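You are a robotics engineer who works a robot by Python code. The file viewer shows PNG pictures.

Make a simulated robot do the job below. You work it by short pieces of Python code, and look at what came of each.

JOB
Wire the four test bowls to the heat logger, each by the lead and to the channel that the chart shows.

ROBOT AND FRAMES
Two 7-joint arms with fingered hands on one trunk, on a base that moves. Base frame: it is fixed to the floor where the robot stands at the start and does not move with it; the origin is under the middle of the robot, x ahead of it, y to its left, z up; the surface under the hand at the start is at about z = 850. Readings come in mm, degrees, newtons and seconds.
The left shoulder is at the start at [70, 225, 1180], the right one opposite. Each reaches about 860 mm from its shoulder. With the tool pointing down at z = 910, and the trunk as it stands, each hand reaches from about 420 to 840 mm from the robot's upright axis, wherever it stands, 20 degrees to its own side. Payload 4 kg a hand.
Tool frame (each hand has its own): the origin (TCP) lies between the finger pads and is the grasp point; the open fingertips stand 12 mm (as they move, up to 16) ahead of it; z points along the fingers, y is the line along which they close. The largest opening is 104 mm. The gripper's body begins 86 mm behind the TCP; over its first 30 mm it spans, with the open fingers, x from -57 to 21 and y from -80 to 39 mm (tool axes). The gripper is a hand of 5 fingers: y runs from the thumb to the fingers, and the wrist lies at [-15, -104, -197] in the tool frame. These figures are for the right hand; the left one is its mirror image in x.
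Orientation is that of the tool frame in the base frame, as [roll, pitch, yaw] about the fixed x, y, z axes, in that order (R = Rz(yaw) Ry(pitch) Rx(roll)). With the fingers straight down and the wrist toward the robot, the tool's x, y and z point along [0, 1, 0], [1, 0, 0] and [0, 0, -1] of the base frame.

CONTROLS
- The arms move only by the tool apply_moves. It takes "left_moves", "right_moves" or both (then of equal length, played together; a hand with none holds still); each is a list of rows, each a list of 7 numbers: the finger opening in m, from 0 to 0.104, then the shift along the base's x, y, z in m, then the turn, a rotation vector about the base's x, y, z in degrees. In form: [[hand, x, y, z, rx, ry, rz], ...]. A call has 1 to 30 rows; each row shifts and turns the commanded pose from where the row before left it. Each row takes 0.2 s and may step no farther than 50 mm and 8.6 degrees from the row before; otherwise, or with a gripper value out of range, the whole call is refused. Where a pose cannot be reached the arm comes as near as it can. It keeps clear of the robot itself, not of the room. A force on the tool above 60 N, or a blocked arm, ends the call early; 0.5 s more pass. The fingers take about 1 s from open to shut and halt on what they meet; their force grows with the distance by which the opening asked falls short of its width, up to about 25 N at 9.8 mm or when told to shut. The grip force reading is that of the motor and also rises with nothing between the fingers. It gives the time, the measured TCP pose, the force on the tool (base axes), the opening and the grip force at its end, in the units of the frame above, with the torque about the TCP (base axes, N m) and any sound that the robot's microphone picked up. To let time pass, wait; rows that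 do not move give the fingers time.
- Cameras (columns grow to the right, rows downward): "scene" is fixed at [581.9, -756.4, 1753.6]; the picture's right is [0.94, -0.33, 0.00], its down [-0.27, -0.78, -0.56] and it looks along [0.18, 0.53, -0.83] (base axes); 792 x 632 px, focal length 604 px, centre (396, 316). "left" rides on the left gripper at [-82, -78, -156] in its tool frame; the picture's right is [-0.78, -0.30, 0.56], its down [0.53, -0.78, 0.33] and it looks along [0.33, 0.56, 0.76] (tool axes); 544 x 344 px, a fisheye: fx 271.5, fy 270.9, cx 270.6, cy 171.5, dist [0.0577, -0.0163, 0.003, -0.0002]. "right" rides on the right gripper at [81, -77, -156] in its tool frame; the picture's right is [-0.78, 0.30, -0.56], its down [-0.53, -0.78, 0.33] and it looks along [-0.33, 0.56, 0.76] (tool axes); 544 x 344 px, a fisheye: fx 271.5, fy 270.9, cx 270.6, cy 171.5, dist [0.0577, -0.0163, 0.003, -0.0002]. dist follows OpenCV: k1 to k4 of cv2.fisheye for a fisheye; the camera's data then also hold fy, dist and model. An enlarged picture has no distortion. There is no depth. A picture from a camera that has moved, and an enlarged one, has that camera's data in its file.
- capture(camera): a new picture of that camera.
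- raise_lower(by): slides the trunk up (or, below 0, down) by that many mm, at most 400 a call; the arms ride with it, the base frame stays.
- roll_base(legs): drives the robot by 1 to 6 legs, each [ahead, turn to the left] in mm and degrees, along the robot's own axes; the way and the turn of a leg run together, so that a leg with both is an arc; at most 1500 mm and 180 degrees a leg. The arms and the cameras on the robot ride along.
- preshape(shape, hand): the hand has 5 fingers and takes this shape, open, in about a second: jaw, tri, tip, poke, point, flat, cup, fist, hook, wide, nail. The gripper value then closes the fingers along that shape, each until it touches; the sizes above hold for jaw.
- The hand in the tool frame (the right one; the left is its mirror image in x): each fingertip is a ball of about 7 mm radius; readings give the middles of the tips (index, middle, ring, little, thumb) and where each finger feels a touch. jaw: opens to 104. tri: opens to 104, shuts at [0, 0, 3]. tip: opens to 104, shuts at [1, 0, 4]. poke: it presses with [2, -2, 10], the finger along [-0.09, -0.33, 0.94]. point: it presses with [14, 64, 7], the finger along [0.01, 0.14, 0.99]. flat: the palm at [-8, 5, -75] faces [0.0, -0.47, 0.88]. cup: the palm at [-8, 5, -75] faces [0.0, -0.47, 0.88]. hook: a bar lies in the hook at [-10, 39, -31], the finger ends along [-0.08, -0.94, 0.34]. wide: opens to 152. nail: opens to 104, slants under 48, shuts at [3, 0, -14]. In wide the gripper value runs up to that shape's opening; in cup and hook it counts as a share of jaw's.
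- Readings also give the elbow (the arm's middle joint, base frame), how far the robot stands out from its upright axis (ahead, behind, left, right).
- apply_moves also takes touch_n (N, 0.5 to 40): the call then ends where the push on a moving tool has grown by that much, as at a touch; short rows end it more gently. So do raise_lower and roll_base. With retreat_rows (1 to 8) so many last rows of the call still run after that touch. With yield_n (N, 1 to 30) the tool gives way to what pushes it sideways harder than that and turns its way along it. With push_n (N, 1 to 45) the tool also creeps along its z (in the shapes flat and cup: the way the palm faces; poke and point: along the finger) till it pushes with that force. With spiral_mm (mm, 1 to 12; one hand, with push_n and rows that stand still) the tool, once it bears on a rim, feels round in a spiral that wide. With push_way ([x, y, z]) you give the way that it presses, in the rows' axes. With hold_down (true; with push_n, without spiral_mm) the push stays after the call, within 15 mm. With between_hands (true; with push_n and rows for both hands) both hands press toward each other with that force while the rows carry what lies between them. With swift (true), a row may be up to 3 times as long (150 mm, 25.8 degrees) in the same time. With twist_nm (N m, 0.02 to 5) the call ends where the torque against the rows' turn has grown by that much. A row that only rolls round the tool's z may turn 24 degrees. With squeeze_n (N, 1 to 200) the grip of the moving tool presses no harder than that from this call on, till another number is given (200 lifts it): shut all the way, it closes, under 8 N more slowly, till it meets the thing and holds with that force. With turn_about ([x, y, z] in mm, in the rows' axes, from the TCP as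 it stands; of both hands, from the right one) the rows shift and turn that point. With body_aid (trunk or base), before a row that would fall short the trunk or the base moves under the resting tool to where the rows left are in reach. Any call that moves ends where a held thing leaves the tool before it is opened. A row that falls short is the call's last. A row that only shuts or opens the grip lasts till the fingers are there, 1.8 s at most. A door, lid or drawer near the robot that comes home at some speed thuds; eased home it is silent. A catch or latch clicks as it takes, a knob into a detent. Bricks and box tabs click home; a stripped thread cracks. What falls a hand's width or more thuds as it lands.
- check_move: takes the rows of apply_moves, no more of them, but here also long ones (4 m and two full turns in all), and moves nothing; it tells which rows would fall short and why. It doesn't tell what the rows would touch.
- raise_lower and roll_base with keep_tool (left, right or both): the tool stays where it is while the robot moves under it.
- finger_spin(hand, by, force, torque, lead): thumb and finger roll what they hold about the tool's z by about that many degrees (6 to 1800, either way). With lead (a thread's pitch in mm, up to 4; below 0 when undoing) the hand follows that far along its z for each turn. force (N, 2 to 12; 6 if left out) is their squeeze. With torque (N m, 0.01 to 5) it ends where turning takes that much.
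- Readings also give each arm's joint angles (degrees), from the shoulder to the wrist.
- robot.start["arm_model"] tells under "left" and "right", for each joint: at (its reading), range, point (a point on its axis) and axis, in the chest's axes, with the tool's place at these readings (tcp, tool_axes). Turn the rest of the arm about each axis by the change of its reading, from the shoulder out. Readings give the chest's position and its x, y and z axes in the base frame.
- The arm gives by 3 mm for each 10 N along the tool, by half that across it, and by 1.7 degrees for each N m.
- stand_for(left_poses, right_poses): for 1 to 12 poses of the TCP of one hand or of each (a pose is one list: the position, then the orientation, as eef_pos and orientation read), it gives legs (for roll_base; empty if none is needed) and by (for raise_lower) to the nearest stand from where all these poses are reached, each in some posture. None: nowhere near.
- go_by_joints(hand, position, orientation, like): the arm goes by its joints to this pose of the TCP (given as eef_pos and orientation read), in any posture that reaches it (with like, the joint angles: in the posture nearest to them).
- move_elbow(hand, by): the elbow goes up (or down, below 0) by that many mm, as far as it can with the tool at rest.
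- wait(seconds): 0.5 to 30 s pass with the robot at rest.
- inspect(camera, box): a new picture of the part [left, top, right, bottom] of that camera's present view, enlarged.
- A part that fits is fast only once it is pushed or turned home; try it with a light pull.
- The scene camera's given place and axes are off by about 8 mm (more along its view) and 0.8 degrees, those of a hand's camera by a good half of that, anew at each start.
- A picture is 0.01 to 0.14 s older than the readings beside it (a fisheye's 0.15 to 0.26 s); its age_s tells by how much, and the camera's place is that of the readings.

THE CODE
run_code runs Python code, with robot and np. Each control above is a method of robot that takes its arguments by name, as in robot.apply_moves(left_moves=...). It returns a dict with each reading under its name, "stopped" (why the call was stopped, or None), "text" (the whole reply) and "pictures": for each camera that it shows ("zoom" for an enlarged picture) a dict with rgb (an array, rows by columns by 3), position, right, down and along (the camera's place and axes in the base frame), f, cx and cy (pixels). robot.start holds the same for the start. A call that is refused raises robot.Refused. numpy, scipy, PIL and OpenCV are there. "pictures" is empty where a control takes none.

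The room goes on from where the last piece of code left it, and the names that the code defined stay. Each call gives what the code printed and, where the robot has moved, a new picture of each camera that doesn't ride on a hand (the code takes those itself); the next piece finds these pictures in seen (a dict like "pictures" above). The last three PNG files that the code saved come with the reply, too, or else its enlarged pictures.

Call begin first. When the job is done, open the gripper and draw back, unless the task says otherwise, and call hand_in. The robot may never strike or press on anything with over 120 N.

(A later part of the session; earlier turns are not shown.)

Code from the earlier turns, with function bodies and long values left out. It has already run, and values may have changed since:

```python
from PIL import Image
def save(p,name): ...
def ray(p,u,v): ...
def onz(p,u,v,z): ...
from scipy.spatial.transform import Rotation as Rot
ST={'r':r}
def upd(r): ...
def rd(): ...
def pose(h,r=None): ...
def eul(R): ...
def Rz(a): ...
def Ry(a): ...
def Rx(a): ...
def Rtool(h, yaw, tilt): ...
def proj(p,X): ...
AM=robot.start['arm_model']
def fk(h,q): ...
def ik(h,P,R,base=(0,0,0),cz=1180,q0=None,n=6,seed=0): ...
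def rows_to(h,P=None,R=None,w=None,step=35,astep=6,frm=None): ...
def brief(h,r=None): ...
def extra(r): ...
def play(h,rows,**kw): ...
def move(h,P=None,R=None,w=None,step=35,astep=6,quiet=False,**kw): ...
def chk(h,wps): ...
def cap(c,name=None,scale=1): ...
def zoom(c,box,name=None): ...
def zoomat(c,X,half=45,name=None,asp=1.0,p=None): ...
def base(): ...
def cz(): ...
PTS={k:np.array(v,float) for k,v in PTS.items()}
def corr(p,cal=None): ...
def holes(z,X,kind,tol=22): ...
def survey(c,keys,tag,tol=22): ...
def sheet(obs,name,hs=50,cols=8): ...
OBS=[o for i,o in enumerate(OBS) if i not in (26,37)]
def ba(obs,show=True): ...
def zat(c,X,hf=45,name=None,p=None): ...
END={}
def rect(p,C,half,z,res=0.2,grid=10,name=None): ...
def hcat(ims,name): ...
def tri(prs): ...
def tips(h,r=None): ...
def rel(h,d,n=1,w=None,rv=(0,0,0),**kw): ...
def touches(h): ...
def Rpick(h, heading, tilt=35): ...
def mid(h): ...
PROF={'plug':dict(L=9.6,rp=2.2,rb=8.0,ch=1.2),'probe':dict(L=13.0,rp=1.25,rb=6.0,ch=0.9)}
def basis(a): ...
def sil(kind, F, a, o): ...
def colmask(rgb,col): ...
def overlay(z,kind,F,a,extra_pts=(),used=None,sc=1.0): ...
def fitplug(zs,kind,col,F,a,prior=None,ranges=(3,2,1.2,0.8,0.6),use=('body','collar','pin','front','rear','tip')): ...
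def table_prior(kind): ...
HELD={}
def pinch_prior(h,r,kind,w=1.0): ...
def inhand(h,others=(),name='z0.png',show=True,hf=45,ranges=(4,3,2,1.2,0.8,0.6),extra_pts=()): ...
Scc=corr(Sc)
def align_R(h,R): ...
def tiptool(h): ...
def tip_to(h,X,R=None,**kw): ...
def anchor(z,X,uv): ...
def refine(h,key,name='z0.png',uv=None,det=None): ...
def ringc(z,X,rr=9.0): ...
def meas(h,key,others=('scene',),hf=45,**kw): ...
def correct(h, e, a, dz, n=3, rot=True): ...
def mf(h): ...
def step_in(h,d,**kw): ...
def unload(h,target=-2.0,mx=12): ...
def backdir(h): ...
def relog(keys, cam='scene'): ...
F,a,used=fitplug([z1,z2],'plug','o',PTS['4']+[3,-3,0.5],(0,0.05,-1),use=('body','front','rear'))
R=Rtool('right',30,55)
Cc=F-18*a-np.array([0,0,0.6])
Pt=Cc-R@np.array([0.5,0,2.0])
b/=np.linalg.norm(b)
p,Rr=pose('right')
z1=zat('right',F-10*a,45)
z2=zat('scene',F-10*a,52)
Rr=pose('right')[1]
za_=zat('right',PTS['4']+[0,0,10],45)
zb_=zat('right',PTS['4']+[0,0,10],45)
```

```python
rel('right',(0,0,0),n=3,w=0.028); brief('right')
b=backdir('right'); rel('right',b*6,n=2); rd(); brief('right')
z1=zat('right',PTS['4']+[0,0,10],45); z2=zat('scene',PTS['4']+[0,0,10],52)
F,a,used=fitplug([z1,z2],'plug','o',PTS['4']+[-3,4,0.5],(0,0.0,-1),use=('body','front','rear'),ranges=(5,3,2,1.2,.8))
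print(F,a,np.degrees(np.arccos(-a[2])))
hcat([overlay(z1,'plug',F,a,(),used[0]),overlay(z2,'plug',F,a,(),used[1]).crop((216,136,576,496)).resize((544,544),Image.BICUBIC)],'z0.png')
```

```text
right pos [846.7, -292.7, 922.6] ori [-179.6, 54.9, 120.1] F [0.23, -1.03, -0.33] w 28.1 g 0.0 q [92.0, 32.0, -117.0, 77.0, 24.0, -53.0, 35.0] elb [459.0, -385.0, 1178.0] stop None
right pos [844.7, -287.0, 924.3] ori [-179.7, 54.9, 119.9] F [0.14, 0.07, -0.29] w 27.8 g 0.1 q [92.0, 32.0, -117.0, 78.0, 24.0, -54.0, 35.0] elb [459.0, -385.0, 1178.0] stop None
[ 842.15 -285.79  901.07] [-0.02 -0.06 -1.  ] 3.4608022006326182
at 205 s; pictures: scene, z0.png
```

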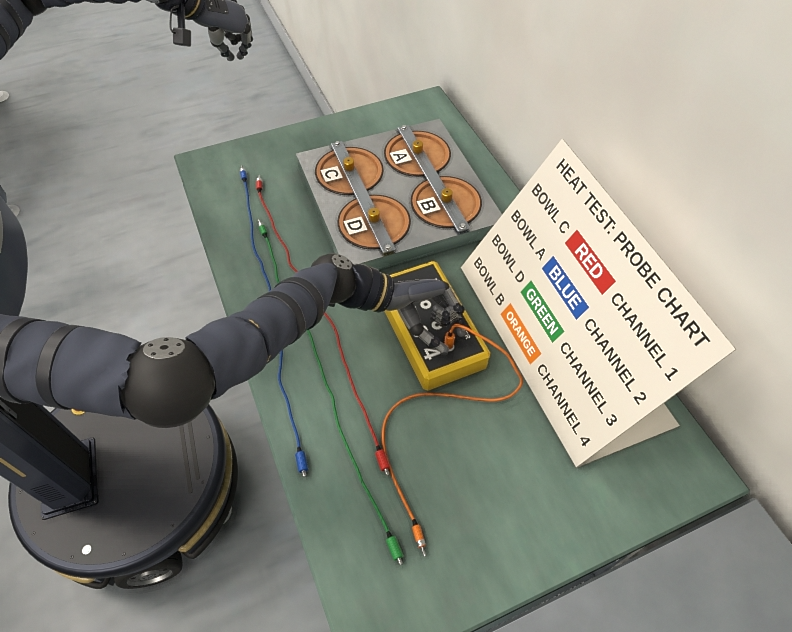

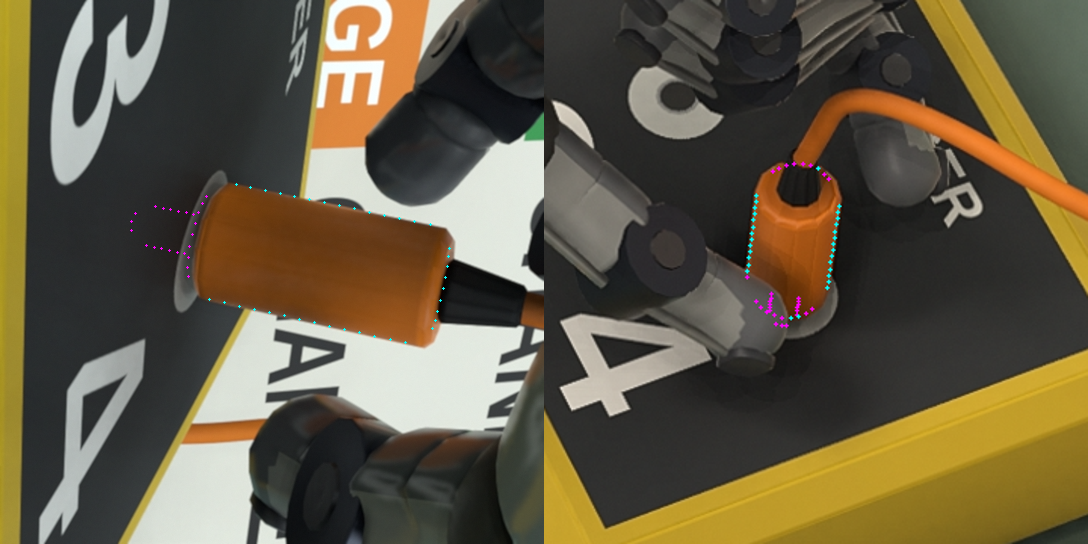

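```python
rel('right',b*35+[0,0,10],n=4); rel('right',b*30+[0,0,70],n=4)
move('right',(600,-400,1150),Rtool('right',20,30),quiet=True); rd()
relog('123')
def rod(a,t):
    K=np.array([[0,-a[2],a[1]],[a[2],0,-a[0]],[-a[1],a[0],0]]); return np.eye(3)+np.sin(t)*K+(1-np.cos(t))*K@K
AX={h:np.array(AM[h]['axis'])/np.linalg.norm(AM[h]['axis'],axis=1)[:,None] for h in AM}; PT={h:np.array(AM[h]['point']) for h in AM}
def fkj(h,q):
    m=AM[h]; R=np.eye(3); t=np.zeros(3); pts=[];ax=[]
    for i in range(7):
        p=PT[h][i]; pts.append(R@p+t); ax.append(R@AX[h][i]); Ri=rod(AX[h][i],np.radians(q[i]-m['at'][i])); t=R@(p-Ri@p)+t; R=R@Ri
    P=R@np.array(m['tcp'])+t; pts=np.array(pts);ax=np.array(ax)
    return P,R@np.array(m['tool_axes']).T,pts,np.r_[np.cross(ax,P-pts).T,300*ax.T]
def ik2(h,P,R,bs,czz=1180,q0=(75,25,-75,85,30,-55,40)):
    Rb=Rz(bs[2]); o=np.array([bs[0],bs[1],czz]); Pc=Rb.T@(np.array(P)-o); Rc=Rb.T@R
    rg=np.array(AM[h]['range']); q=np.array(q0,float)
    for it in range(60):
        p,Rr,pts,J=fkj(h,q); e=np.r_[Pc-p,300*Rot.from_matrix(Rc@Rr.T).as_rotvec()]
        Ji=J.T@np.linalg.inv(J@J.T+100*np.eye(6)); dq=np.degrees(Ji@e)
        g=np.exp(-(q-rg[:,0])/15)-np.exp(-(rg[:,1]-q)/15)
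        if it<50: dq+=(np.eye(7)-Ji@J)@g*15
        dq*=min(1,20/np.abs(dq).max()); q=np.clip(q+dq,rg[:,0],rg[:,1])
    if np.linalg.norm(e)>2: return -1,q,pts@Rb.T+o
    return np.minimum(q-rg[:,0],rg[:,1]-q).min(),q,pts@Rb.T+o
poses=[('oP',(690,-553,862),Rpick('left',-88)),('bPl',(566,-385,862),Rpick('left',-85)),('rPl',(685,-421,862),Rpick('left',-88)),
 ('c1',(830,-150,918),Rtool('left',-60,55)),('c3',(838,-240,918),Rtool('left',-90,55)),('B',(960,35,935),Rtool('left',-45,55)),('B90',(960,35,935),Rtool('left',-80,55))]
for bs in [(100,0,-45),(100,0,-60),(120,-150,-20),(120,-150,-35),(130,-250,-10),(130,-250,-25),(140,-350,0),(140,-350,-15),(150,-450,0)]:
    print(bs,{n:round(ik2('left',P,R,bs)[0]) for n,P,R in poses})
```

```text
1 [ 831.6  -147.91] [-2.07  3.28]
2 [ 835.18 -193.84] [-2.46  3.17]
3 [ 838.72 -239.72] [-2.93  3.17]
turn -0.54 {'1': [831.6, -147.9, 899.6], '2': [835.2, -193.8, 899.6], '3': [838.7, -239.7, 899.6], '4': [842.3, -285.6, 899.6]}
(100, 0, -45) {'oP': 19, 'bPl': 26, 'rPl': 45, 'c1': 41, 'c3': 51, 'B': 56, 'B90': 59}
(100, 0, -60) {'oP': 45, 'bPl': 21, 'rPl': 41, 'c1': 32, 'c3': 40, 'B': 50, 'B90': 40}
(120, -150, -20) {'oP': 14, 'bPl': 30, 'rPl': 37, 'c1': 44, 'c3': 53, 'B': 66, 'B90': 17}
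(120, -150, -35) {'oP': 35, 'bPl': 21, 'rPl': 41, 'c1': 31, 'c3': 39, 'B': 56, 'B90': 56}
(130, -250, -10) {'oP': 20, 'bPl': 24, 'rPl': 41, 'c1': 44, 'c3': 53, 'B': 65, 'B90': 33}
(130, -250, -25) {'oP': 38, 'bPl': 13, 'rPl': 34, 'c1': 31, 'c3': 40, 'B': 62, 'B90': 40}
(140, -350, 0) {'oP': 25, 'bPl': 18, 'rPl': 43, 'c1': 48, 'c3': 39, 'B': 49, 'B90': 15}
(140, -350, -15) {'oP': 42, 'bPl': 8, 'rPl': 30, 'c1': 35, 'c3': 44, 'B': 66, 'B90': 45}
(150, -450, 0) {'oP': 41, 'bPl': 10, 'rPl': 34, 'c1': 47, 'c3': 23, 'B': 39, 'B90': -1}
at 212 s; pictures: scene, 406_zoom.png, 408_zoom.png, 410_zoom.png
```

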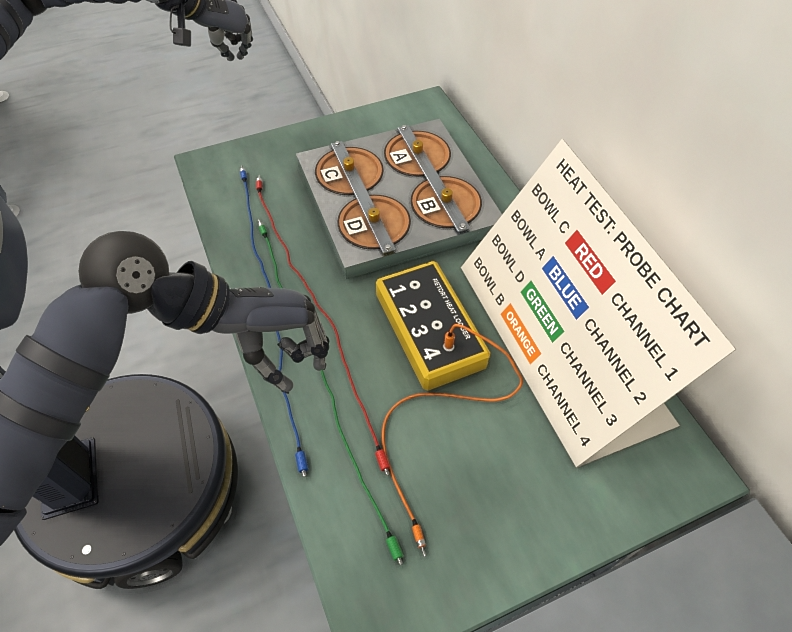

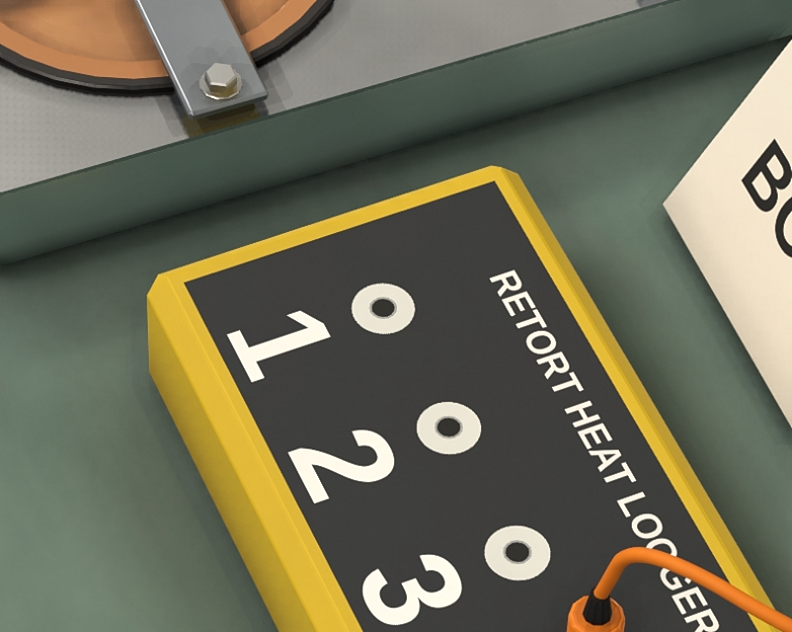

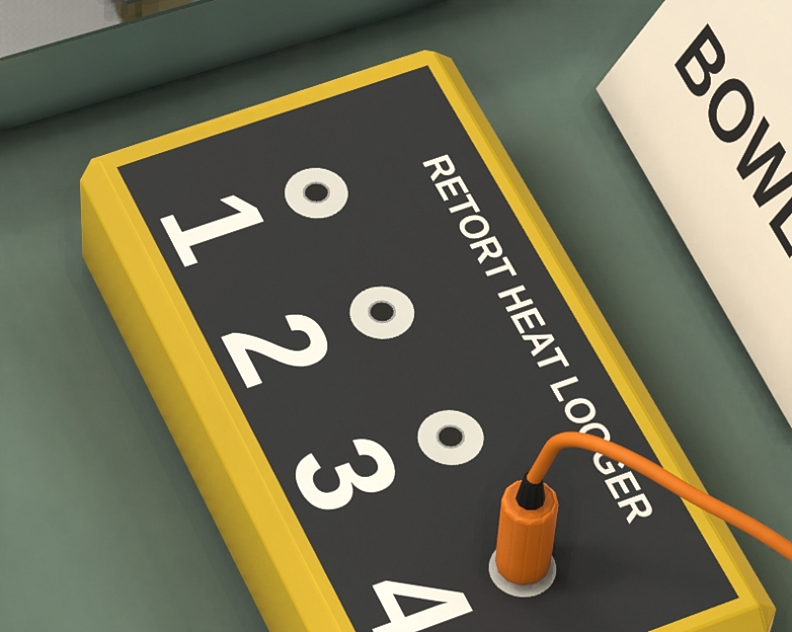

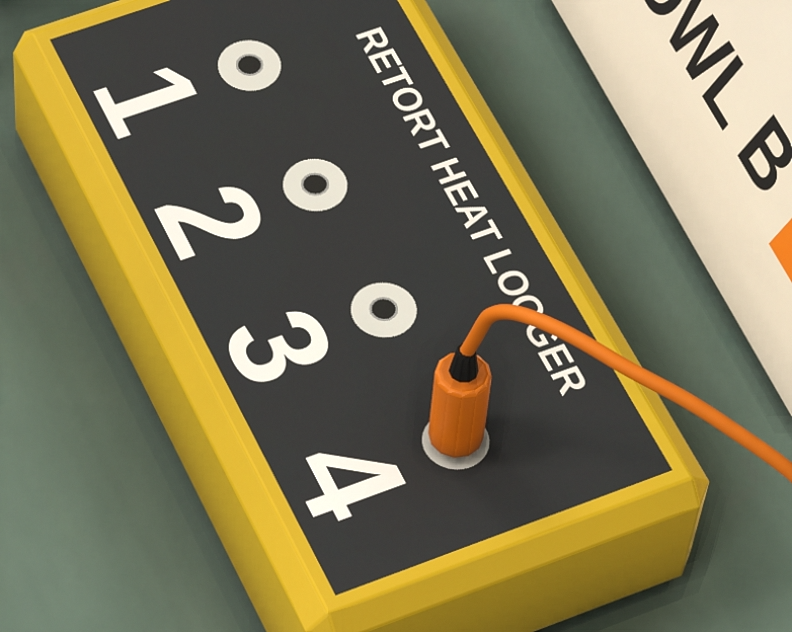

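```python
move('left',(600,280,1150),Rtool('left',0,10),w=0.028,quiet=True)
move('right',(560,-380,1160),Rtool('right',-30,30),quiet=True); rd()
cap('right','right.png',2); print(ST['r']['stands out'])
```

```text
left pos [600.1, 276.8, 1149.8] ori [-179.9, -10.1, 90.1] F [0.5, 0.3, -0.7] w 27.4 g 0.1 q [92.0, 58.0, -61.0, 118.0, 69.0, -103.0, 47.0] elb [357.0, 497.0, 1204.0] stop None
   err 3.2 0.2
[546.0, 270.0, 572.0, 567.0]
at 216 s; pictures: scene, right.png
```

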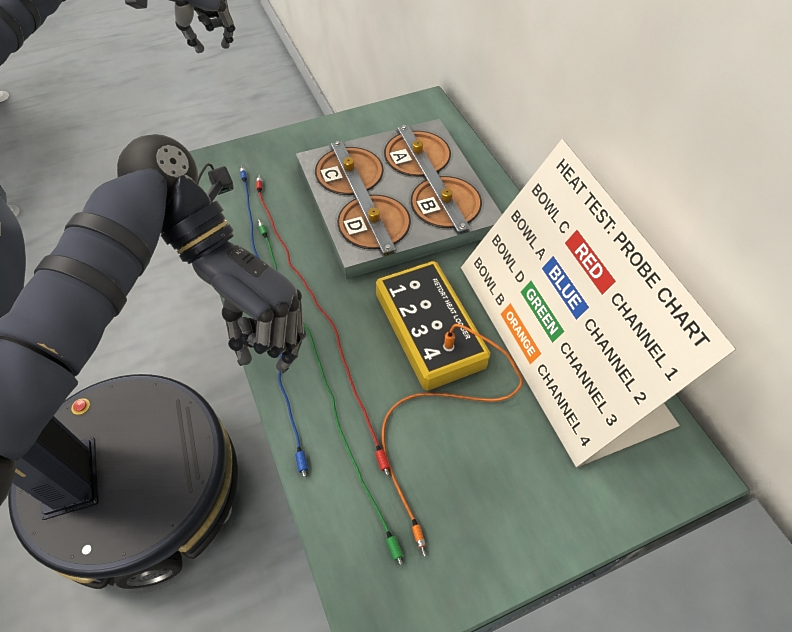

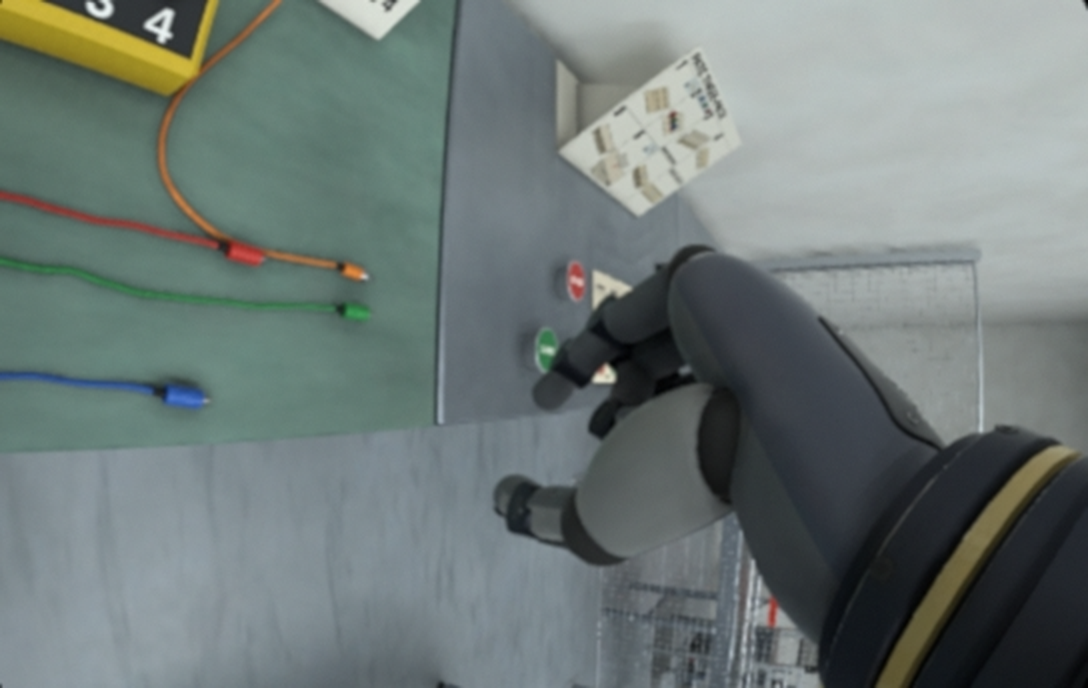

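```python
p=cap('right'); print(onz(corr(p),221,342,0),onz(corr(p),300,300,0))
move('right',(570,-330,1160),Rtool('right',20,30),quiet=True)
r=upd(robot.roll_base(legs=[[0,-80],[250,0],[0,60]])); extra(r); print(base(),r['stopped']); brief('left'); brief('right')
```

```text
[ -488.03 -1811.4      0.  ] [ -551.04 -3385.44     0.  ]
(141.2, -243.5, -21.6) None
left pos [705.5, -167.0, 1149.3] ori [-179.9, -10.2, 68.6] F [0.5, 0.2, 0.4] w 27.4 g 0.1 q [92.0, 58.0, -61.0, 118.0, 69.0, -103.0, 47.0] elb [561.0, 124.0, 1200.0] stop None
right pos [456.7, -721.9, 1158.8] ori [179.9, 29.9, 89.0] F [1.2, -0.3, -1.1] w 27.8 g 0.0 q [134.0, 71.0, -107.0, 128.0, 73.0, -84.0, 25.0] elb [100.0, -801.0, 1272.0] stop None
at 227 s; pictures: scene
```

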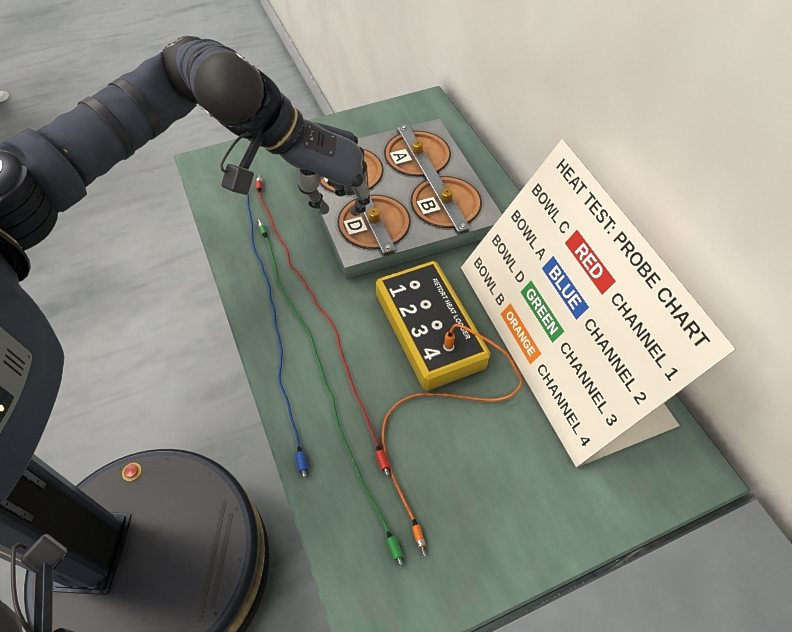

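```python
move('left',(720,-150,1050),Rtool('left',-20,0),quiet=True); rd()
n0=len(OBS); survey('left','123BD','chk1',tol=10); OBS=OBS[:n0]
def locate(name,kind,col,X,heading,cams=('scene',),show=None):
    zs=[zat(c,X,52 if c=='scene' else 45) for c in cams]; best=None
    for dh in (0,-12,12):
        a=np.array([np.cos(np.radians(heading+dh)),np.sin(np.radians(heading+dh)),0])
        F=np.r_[X[:2],850+PROF[kind]['rb']]+15*a
        F,a,used=fitplug(zs,kind,col,F,a,table_prior(kind),ranges=(5,3,2,1.2,.8,.6))
        n=sum(u.sum() for u in used)
        if best is None or n>best[0]: best=(n,F,a,used)
    n,F,a,used=best
    END[name]=F-15*a; HEAD[name]=np.degrees(np.arctan2(a[1],a[0])); print(name,END[name],round(HEAD[name],1),n)
    ims=[overlay(z,kind,F,a,(),u) for z,u in zip(zs,used)]
    ims=[i if z['cam']!='scene' else i.crop((246,166,546,466)) for i,z in zip(ims,zs)]
    if show: hcat(ims,show)
    return F,a,ims
HEAD={}; ims=[]
for n,kind,col,(u,v) in [('oP','probe','o',(419,535)),('gPl','plug','g',(395,548)),('rPl','plug','r',(382,459)),('bPl','plug','b',(302,461))]:
    ims+=locate(n,kind,col,onz(Scc,u,v,857),-88)[2]
hcat(ims,'z0.png')
```

```text
chk1 left [('1', np.float64(3.2), [4.0, 1.0]), ('2', np.float64(3.3), [3.0, 1.0]), ('3', np.float64(3.2), [3.0, 0.0]), ('D', np.float64(2.7), [3.0, 1.0])]
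oP [ 699.   -545.89  855.81] -91.6 61
gPl [ 660.68 -550.75  857.26] -85.4 54
rPl [ 683.87 -422.28  857.28] -88.9 53
bPl [ 565.39 -385.8   857.28] -92.4 53
at 228 s; pictures: scene, z0.png
```

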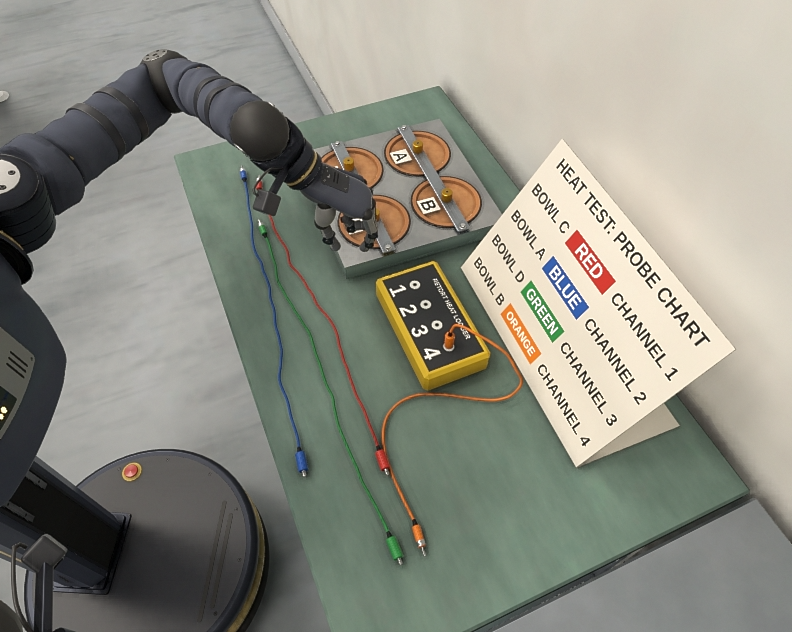

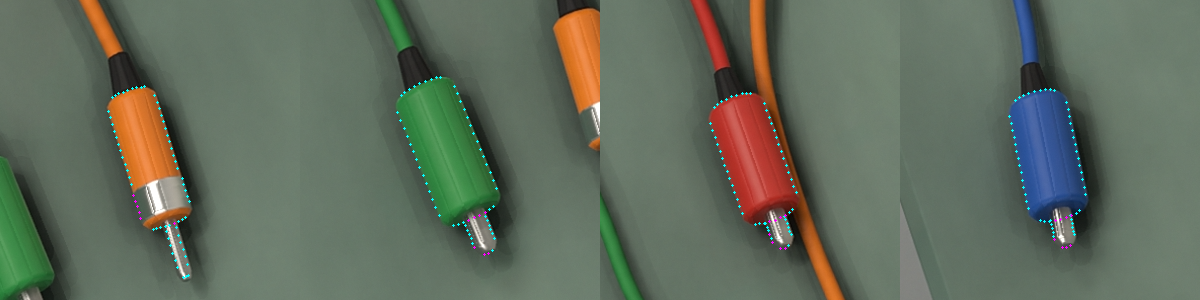

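```python
MIDT=np.array([0,0,3.3])
def hover(h,name,kind,col,back=18,tilt=35,w=0.020,dz=22):
    hd=HEAD[name]; a=np.array([np.cos(np.radians(hd)),np.sin(np.radians(hd)),0]); R=Rpick(h,hd,tilt)
    G=END[name]+(15-back)*a; G[2]=859.5
    move(h,G+[0,0,dz+45]-R@MIDT,R,w=w,quiet=True); move(h,G+[0,0,dz]-R@MIDT,R,step=15,quiet=True); rd()
def centre(h,name,kind,col,back=18,show='z0.png'):
    F,a,ims=locate(name,kind,col,END[name],HEAD[name],cams=(h,))
    p,R=pose(h); d=(F-back*a)-(p+R@MIDT); d[2]=0
    print('offset',d,'z',p[2]); hcat(ims,show); return d,F,a
move('left',(700,-400,1020),Rtool('left',-5,-25),quiet=True)
hover('left','oP','probe','o'); brief('left')
d,F,a=centre('left','oP','probe','o')
```

```text
left pos [697.6, -540.4, 882.2] ori [-179.8, 35.1, 88.7] F [-0.17, -0.15, 0.18] w 16.7 g 0.1 q [59.0, 14.0, -74.0, 88.0, 20.0, -65.0, 107.0] elb [569.0, -105.0, 1018.0] stop None
oP [ 700.49 -545.5   855.76] -91.6 49
offset [ 3.03 -0.21  0.  ] z 882.2
at 234 s; pictures: scene, z0.png
```

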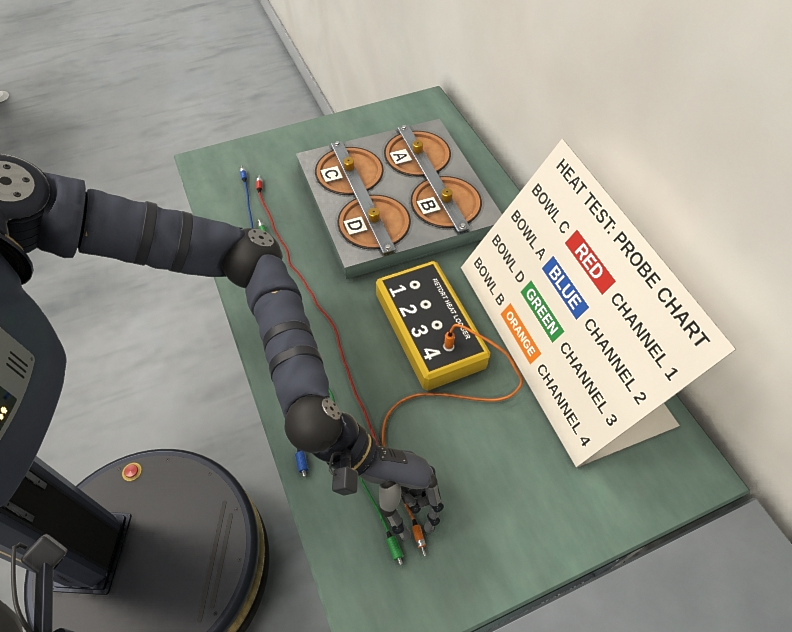

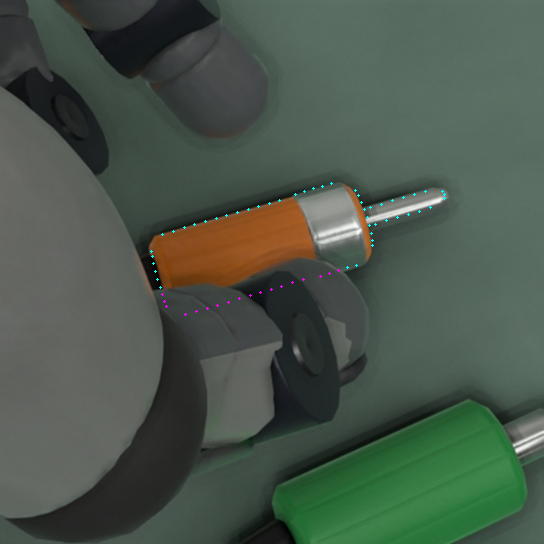

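```python
rel('left',(2.3,-0.2,-10),n=3)
rel('left',(0,0,-16),n=8,touch_n=2); brief('left'); print(touches('left'))
rel('left',(0,0,0),n=6,push_n=6,push_way=[0,0,-1]); brief('left'); print(touches('left'),ST['r']['left_fingertips'])
d,F,a=centre('left','oP','probe','o')
zat('scene',END['oP'],52,'z1.png')
```

```text
>> stopped in row 7 (left hand): the force on the tool changed by as much as was asked; the commanded pose now lies on the row's line, as far along as the tool got
STOPPED stopped in row 7 (left hand): the force on the tool changed by as much as was asked; the commanded pose now lies on the row's line, as far along as the tool got
left pos [701.8, -541.3, 862.5] ori [-179.8, 35.1, 88.7] F [-1.1, 0.1, -0.4] w 18.9 g 0.0 q [58.0, 14.0, -75.0, 85.0, 19.0, -62.0, 108.0] elb [572.0, -102.0, 1012.0] stop stopped in row 7 (left hand): the force on the tool changed by as much as was asked; the commanded pose now lies on the row's line, as far along as the tool got
{}
left pos [701.9, -541.1, 862.2] ori [179.8, 35.1, 88.4] F [-0.14, 0.58, 5.31] w 19.3 g 0.1 q [58.0, 14.0, -75.0, 85.0, 18.0, -62.0, 108.0] elb [568.0, -104.0, 1011.0] stop None
{'left_touch': [[5.4, 17.7, 12.0], None, None, None, [4.4, -19.1, 12.2]]} [[-0.7, 16.7, 3.2], [9.0, -3.5, -46.8], [24.7, -6.9, -55.2], [36.4, -8.0, -61.6], [0.2, -17.1, 2.9]]
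oP [ 700.06 -546.53  855.74] -91.7 62
offset [-1.71 -0.53  0.  ] z 862.2
at 238 s; pictures: scene, z0.png, z1.png
```

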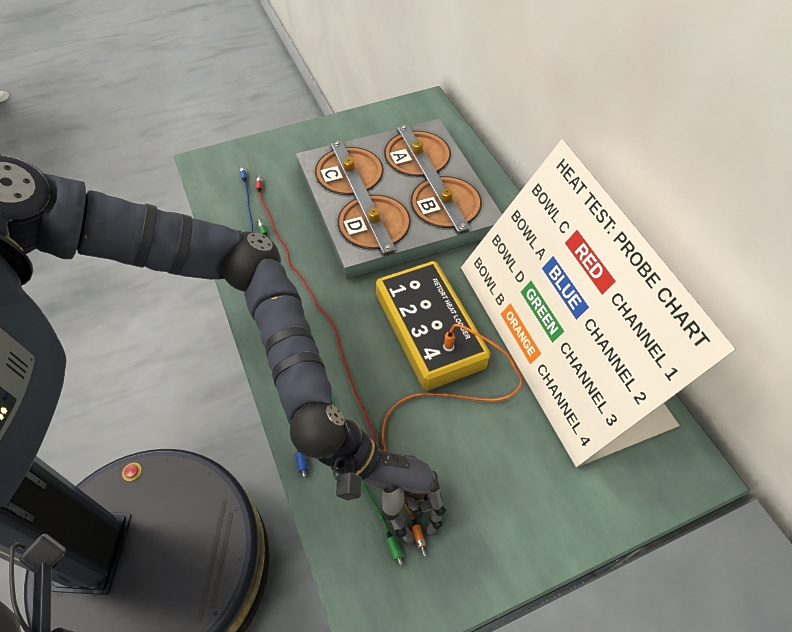

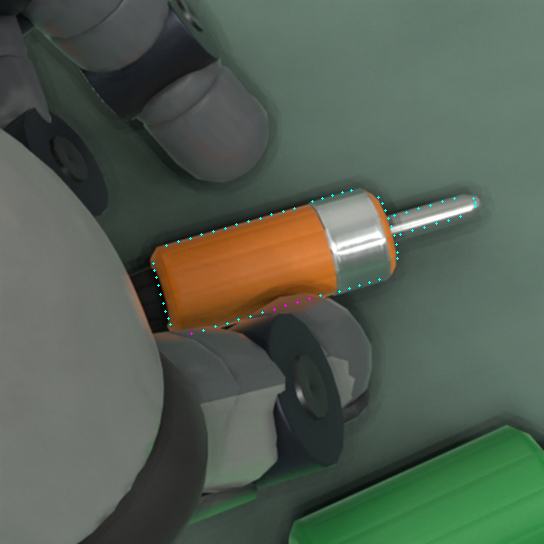

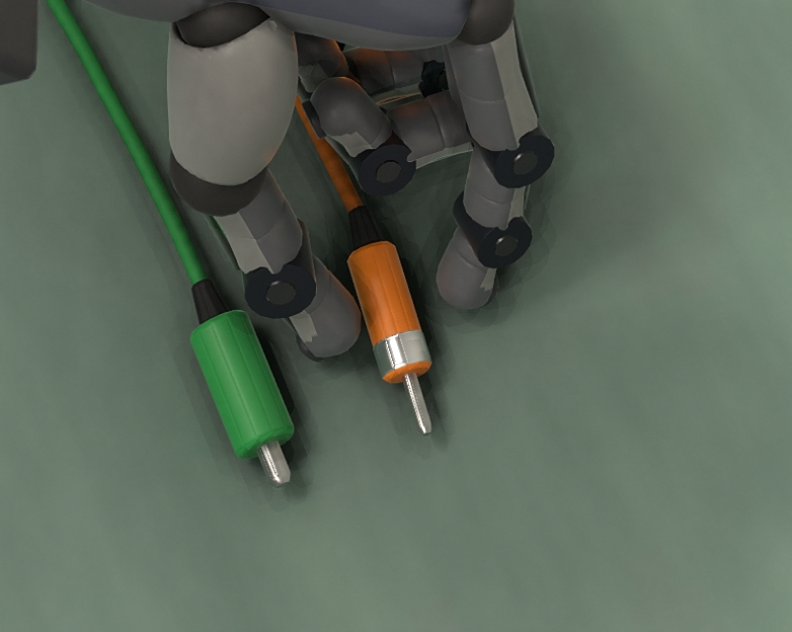

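```python
def close_on(h,name,kind,col,sq=7,push=6):
    rel(h,(0,0,0),n=5,w=0.0,push_n=push,push_way=[0,0,-1],squeeze_n=sq); brief(h); print(touches(h),ST['r'][h+'_fingertips'])
    F,a,ims=locate(name,kind,col,END[name],HEAD[name],cams=(h,))
    p,R=pose(h); HELD[h]=dict(kind=kind,col=col,F=R.T@(F-p),a=R.T@a); depth(h); return ims
def depth(h):
    H=HELD[h]; a=H['a']; n=np.cross(a,[0,1,0]); n*=np.sign(n[2])/np.linalg.norm(n); print('depth of axis beyond TCP',round(H['F']@n,2),'grip from front',round((H['F']-MIDT)@a,1))
ims=close_on('left','oP','probe','o')
rel('left',(0,0,20),n=4); rd(); brief('left'); print(touches('left'))
inhand('left',['scene']); depth('left')
```

```text
left pos [700.3, -542.5, 861.3] ori [179.9, 35.0, 88.5] F [-1.07, 0.88, 5.39] w 3.9 g 6.8 q [58.0, 14.0, -75.0, 85.0, 18.0, -62.0, 108.0] elb [571.0, -108.0, 1008.0] stop None
{'left_touch': [[-1.7, 4.9, 5.0], None, None, None, [1.3, -9.7, 7.7]]} [[-2.3, 8.9, 3.8], [8.9, -4.5, -51.7], [24.8, -7.3, -60.3], [35.8, -6.6, -66.2], [-2.2, -12.7, 3.3]]
oP [ 700.23 -547.77  855.77] -88.6 36
depth of axis beyond TCP 5.53 grip from front 18.4
left pos [702.5, -541.3, 878.4] ori [180.0, 34.8, 88.5] F [0.08, -0.37, -0.31] w 7.0 g 2.8 q [59.0, 14.0, -74.0, 86.0, 20.0, -64.0, 107.0] elb [571.0, -100.0, 1015.0] stop None
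{'left_touch': [[-1.0, 4.2, 4.6], None, None, None, [-0.1, -5.4, 4.1]]}
in hand F [-14.01  -1.73  14.69] a [-0.84 -0.    0.54] tilt 32.4 | world tip [ 699.85 -574.12  874.88] a [-0.03 -1.    0.04] [38, 45]
depth of axis beyond TCP 4.91 grip from front 17.9
at 241 s; pictures: scene, z0.png
```

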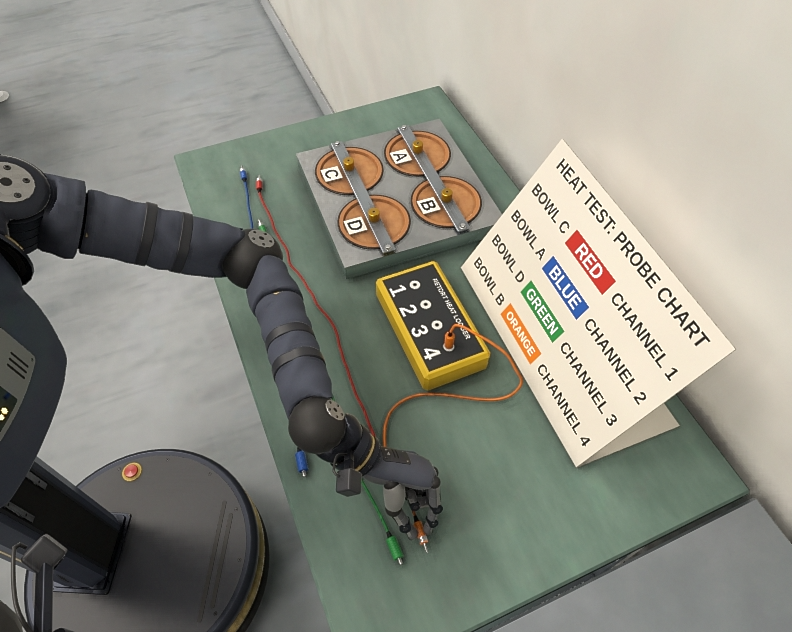

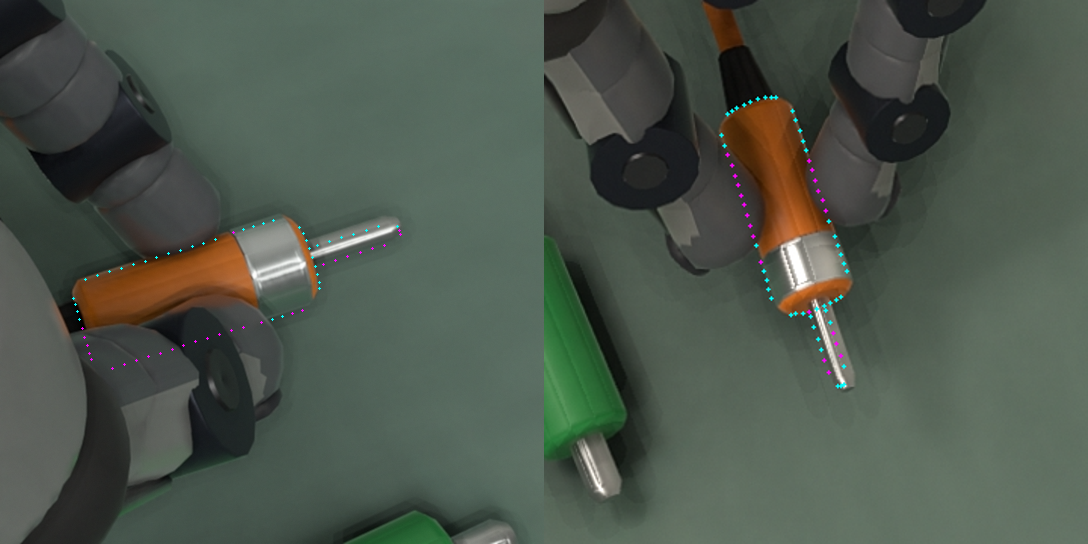

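```python
o,d=ray(Scc,562,140); print('chart top L',o+d*(1047-o[0])/d[0]); o,d=ray(Scc,735,350); print('chart top R',o+d*(1063-o[0])/d[0])
rel('left',(0,0,0),n=2,squeeze_n=15); brief('left')
wp=[((720,-500,1000),Rtool('left',-5,-25)),((820,-440,1120),Rtool('left',-35,20)),((900,-330,1150),Rtool('left',-70,55)),((920,-150,1120),Rtool('left',-75,55)),((955,30,1000),Rtool('left',-70,55))]
chk('left',wp)
for P,R in wp[:2]: move('left',P,R,step=25,astep=5,quiet=True)
rd(); brief('left'); inhand('left'); depth('left')
```

```text
chart top L [1047.   -154.78 1168.19]
chart top R [1063.   -538.98 1173.71]
left pos [702.4, -541.4, 878.3] ori [180.0, 34.8, 88.5] F [0.25, 0.08, -0.05] w 4.8 g 6.7 q [59.0, 14.0, -74.0, 86.0, 20.0, -64.0, 107.0] elb [571.0, -100.0, 1015.0] stop None
CHECK every row is in reach
left fingertips at the last pose, as now bent (base frame): [[960.0, 23.0, 998.0], [914.0, 18.0, 1041.0], [916.0, 22.0, 1058.0], [919.0, 24.0, 1071.0], [952.0, 41.0, 997.0]]
left pos [821.0, -439.3, 1118.9] ori [-179.9, -20.4, 55.0] F [0.0, -0.13, -0.44] w 4.0 g 6.5 q [97.0, 10.0, -77.0, 63.0, 52.0, -86.0, 29.0] elb [604.0, -140.0, 1225.0] stop None
in hand F [-15.28  -1.79  13.56] a [-0.93 -0.04  0.37] tilt 22.0 | world tip [ 808.05 -453.66 1092.11] a [-0.46 -0.58 -0.67] [39]
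depth of axis beyond TCP 6.84 grip from front 18.1
at 248 s; pictures: scene, z0.png
```

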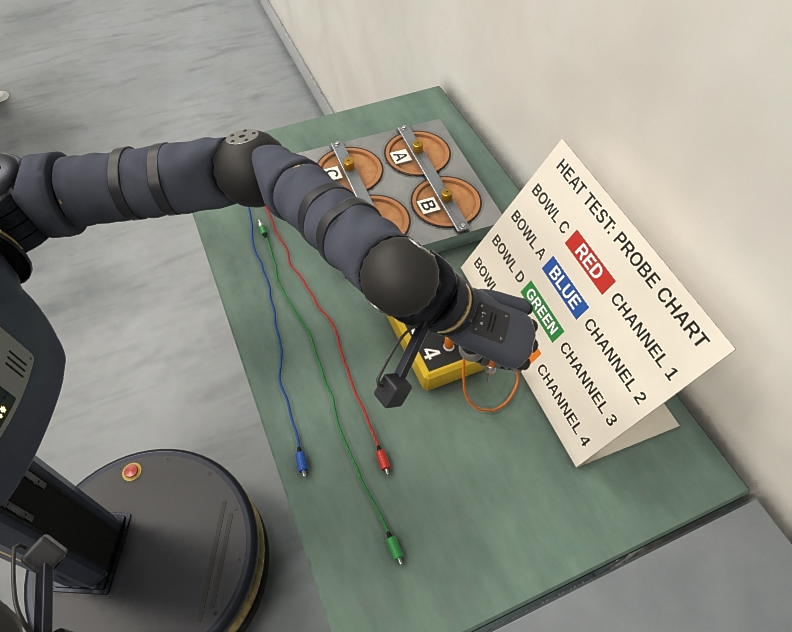

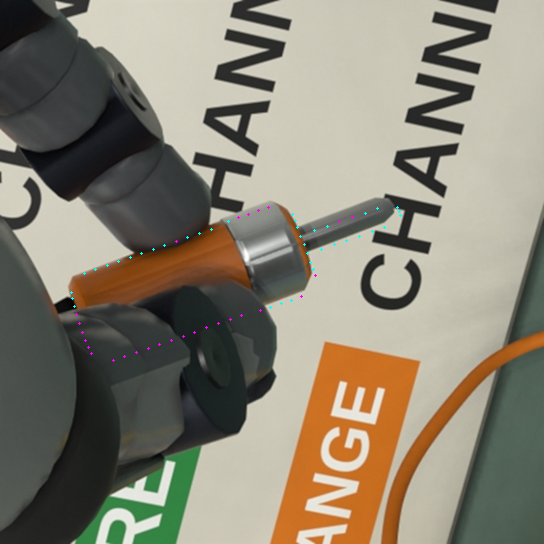

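```python
rel('left',(0,0,0),n=2,squeeze_n=200); brief('left'); print(touches('left'))
P=(700,-680,1090);R=Rtool('right',95,55)
chk('right',[(P,R)])
move('right',P,R,step=45,astep=8); rd(); brief('left')
cap('right','right.png',2)
inhand('left',['right']); depth('left')
```

```text
>> heard: thud | stopped in row 2 (left hand): the held thing left the tool; the commanded pose is now the measured one
STOPPED stopped in row 2 (left hand): the held thing left the tool; the commanded pose is now the measured one
left pos [821.1, -439.3, 1119.0] ori [-179.9, -20.4, 55.0] F [-0.02, 0.2, -0.18] w 0.0 g 10.5 q [97.0, 10.0, -77.0, 63.0, 52.0, -86.0, 29.0] elb [604.0, -140.0, 1225.0] stop stopped in row 2 (left hand): the held thing left the tool; the commanded pose is now the measured one
{}
CHECK every row is in reach
right fingertips at the last pose, as now bent (base frame): [[702.0, -657.0, 1088.0], [667.0, -686.0, 1124.0], [671.0, -688.0, 1143.0], [671.0, -689.0, 1156.0], [705.0, -700.0, 1089.0]]
right pos [699.6, -679.1, 1090.4] ori [179.4, 55.1, -175.5] F [1.1, 0.0, -0.2] w 27.8 g 0.1 q [91.0, 50.0, -85.0, 74.0, 141.0, -55.0, -128.0] elb [246.0, -786.0, 1190.0] stop None
   err 1.1 0.4
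left pos [821.5, -438.4, 1118.5] ori [-179.9, -20.4, 55.0] F [-0.15, -0.27, -0.16] w 0.0 g 24.7 q [96.0, 10.0, -77.0, 63.0, 52.0, -86.0, 29.0] elb [605.0, -141.0, 1226.0] stop None
in hand F [-16.19  -0.72  14.  ] a [-0.81 -0.02  0.58] tilt 35.8 | world tip [ 810.65 -452.21 1088.94] a [-0.33 -0.45 -0.83] [7, 15]
depth of axis beyond TCP 1.89 grip from front 19.4
at 253 s; pictures: scene, right.png, z0.png
```

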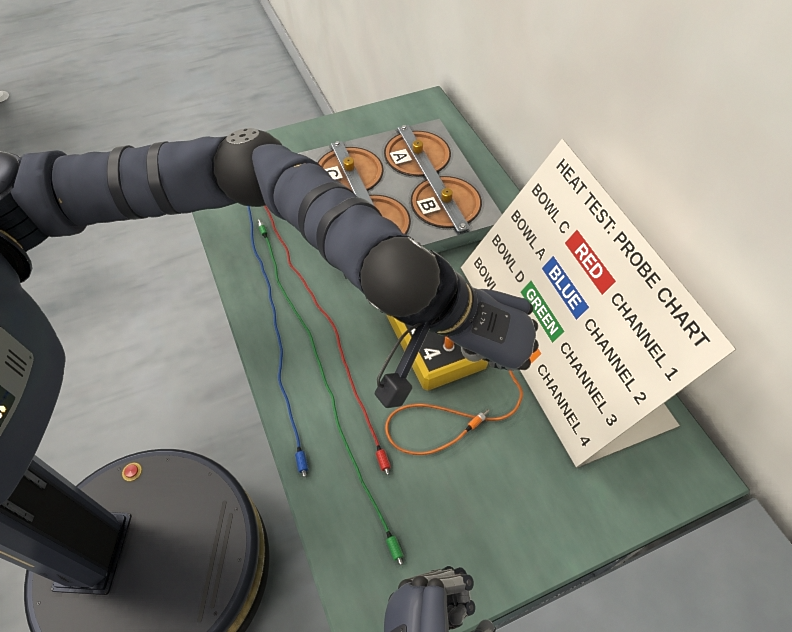

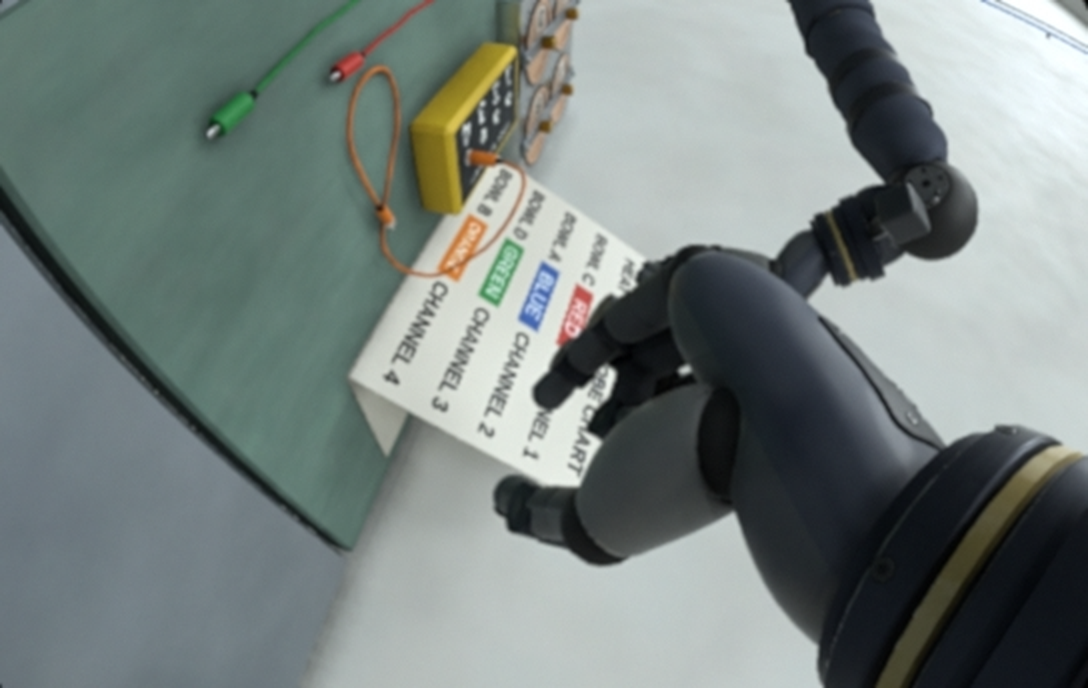

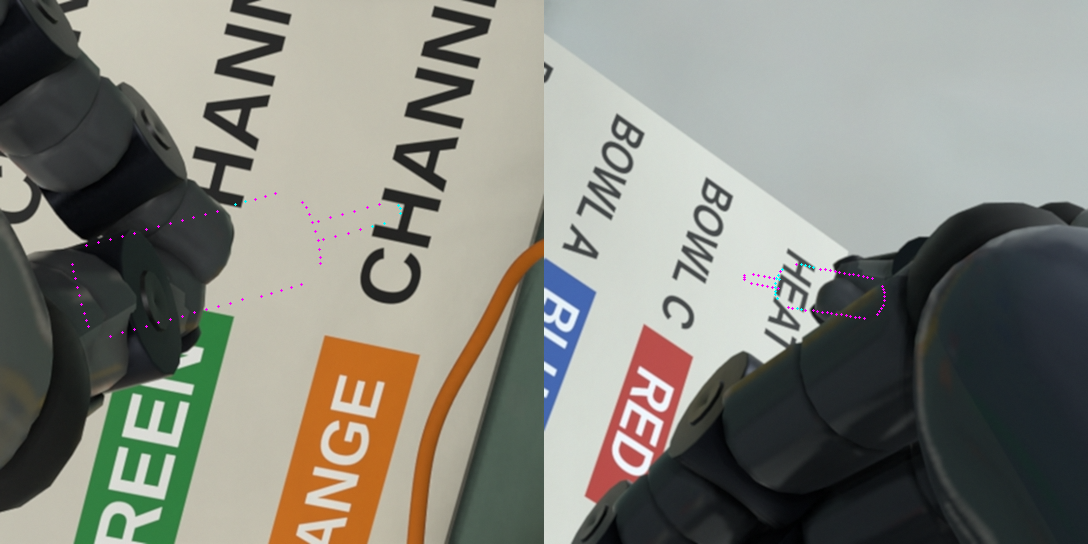

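```python
rel('left',(0,0,0),n=2,w=0.024)
move('left',(720,-150,1100),Rtool('left',-20,0),quiet=True); rd()
X=onz(Scc,476,421,857)
z1=zat('scene',X,52,'z0.png')
z2=zat('left',[730,-56,885],45); z3=zat('scene',[730,-56,885],52); 
hcat([z2,z3],'z1.png')
pl=cap('left','left.png',2)
```

```text
left pos [718.1, -147.4, 1100.3] ori [-180.0, 0.1, 69.9] F [-1.0, -0.1, 0.5] w 23.3 g 0.0 q [81.0, 69.0, -58.0, 120.0, 70.0, -88.0, 48.0] elb [523.0, 174.0, 1177.0] stop None
   err 3.2 0.1
at 258 s; pictures: scene, z0.png, z1.png, left.png
```

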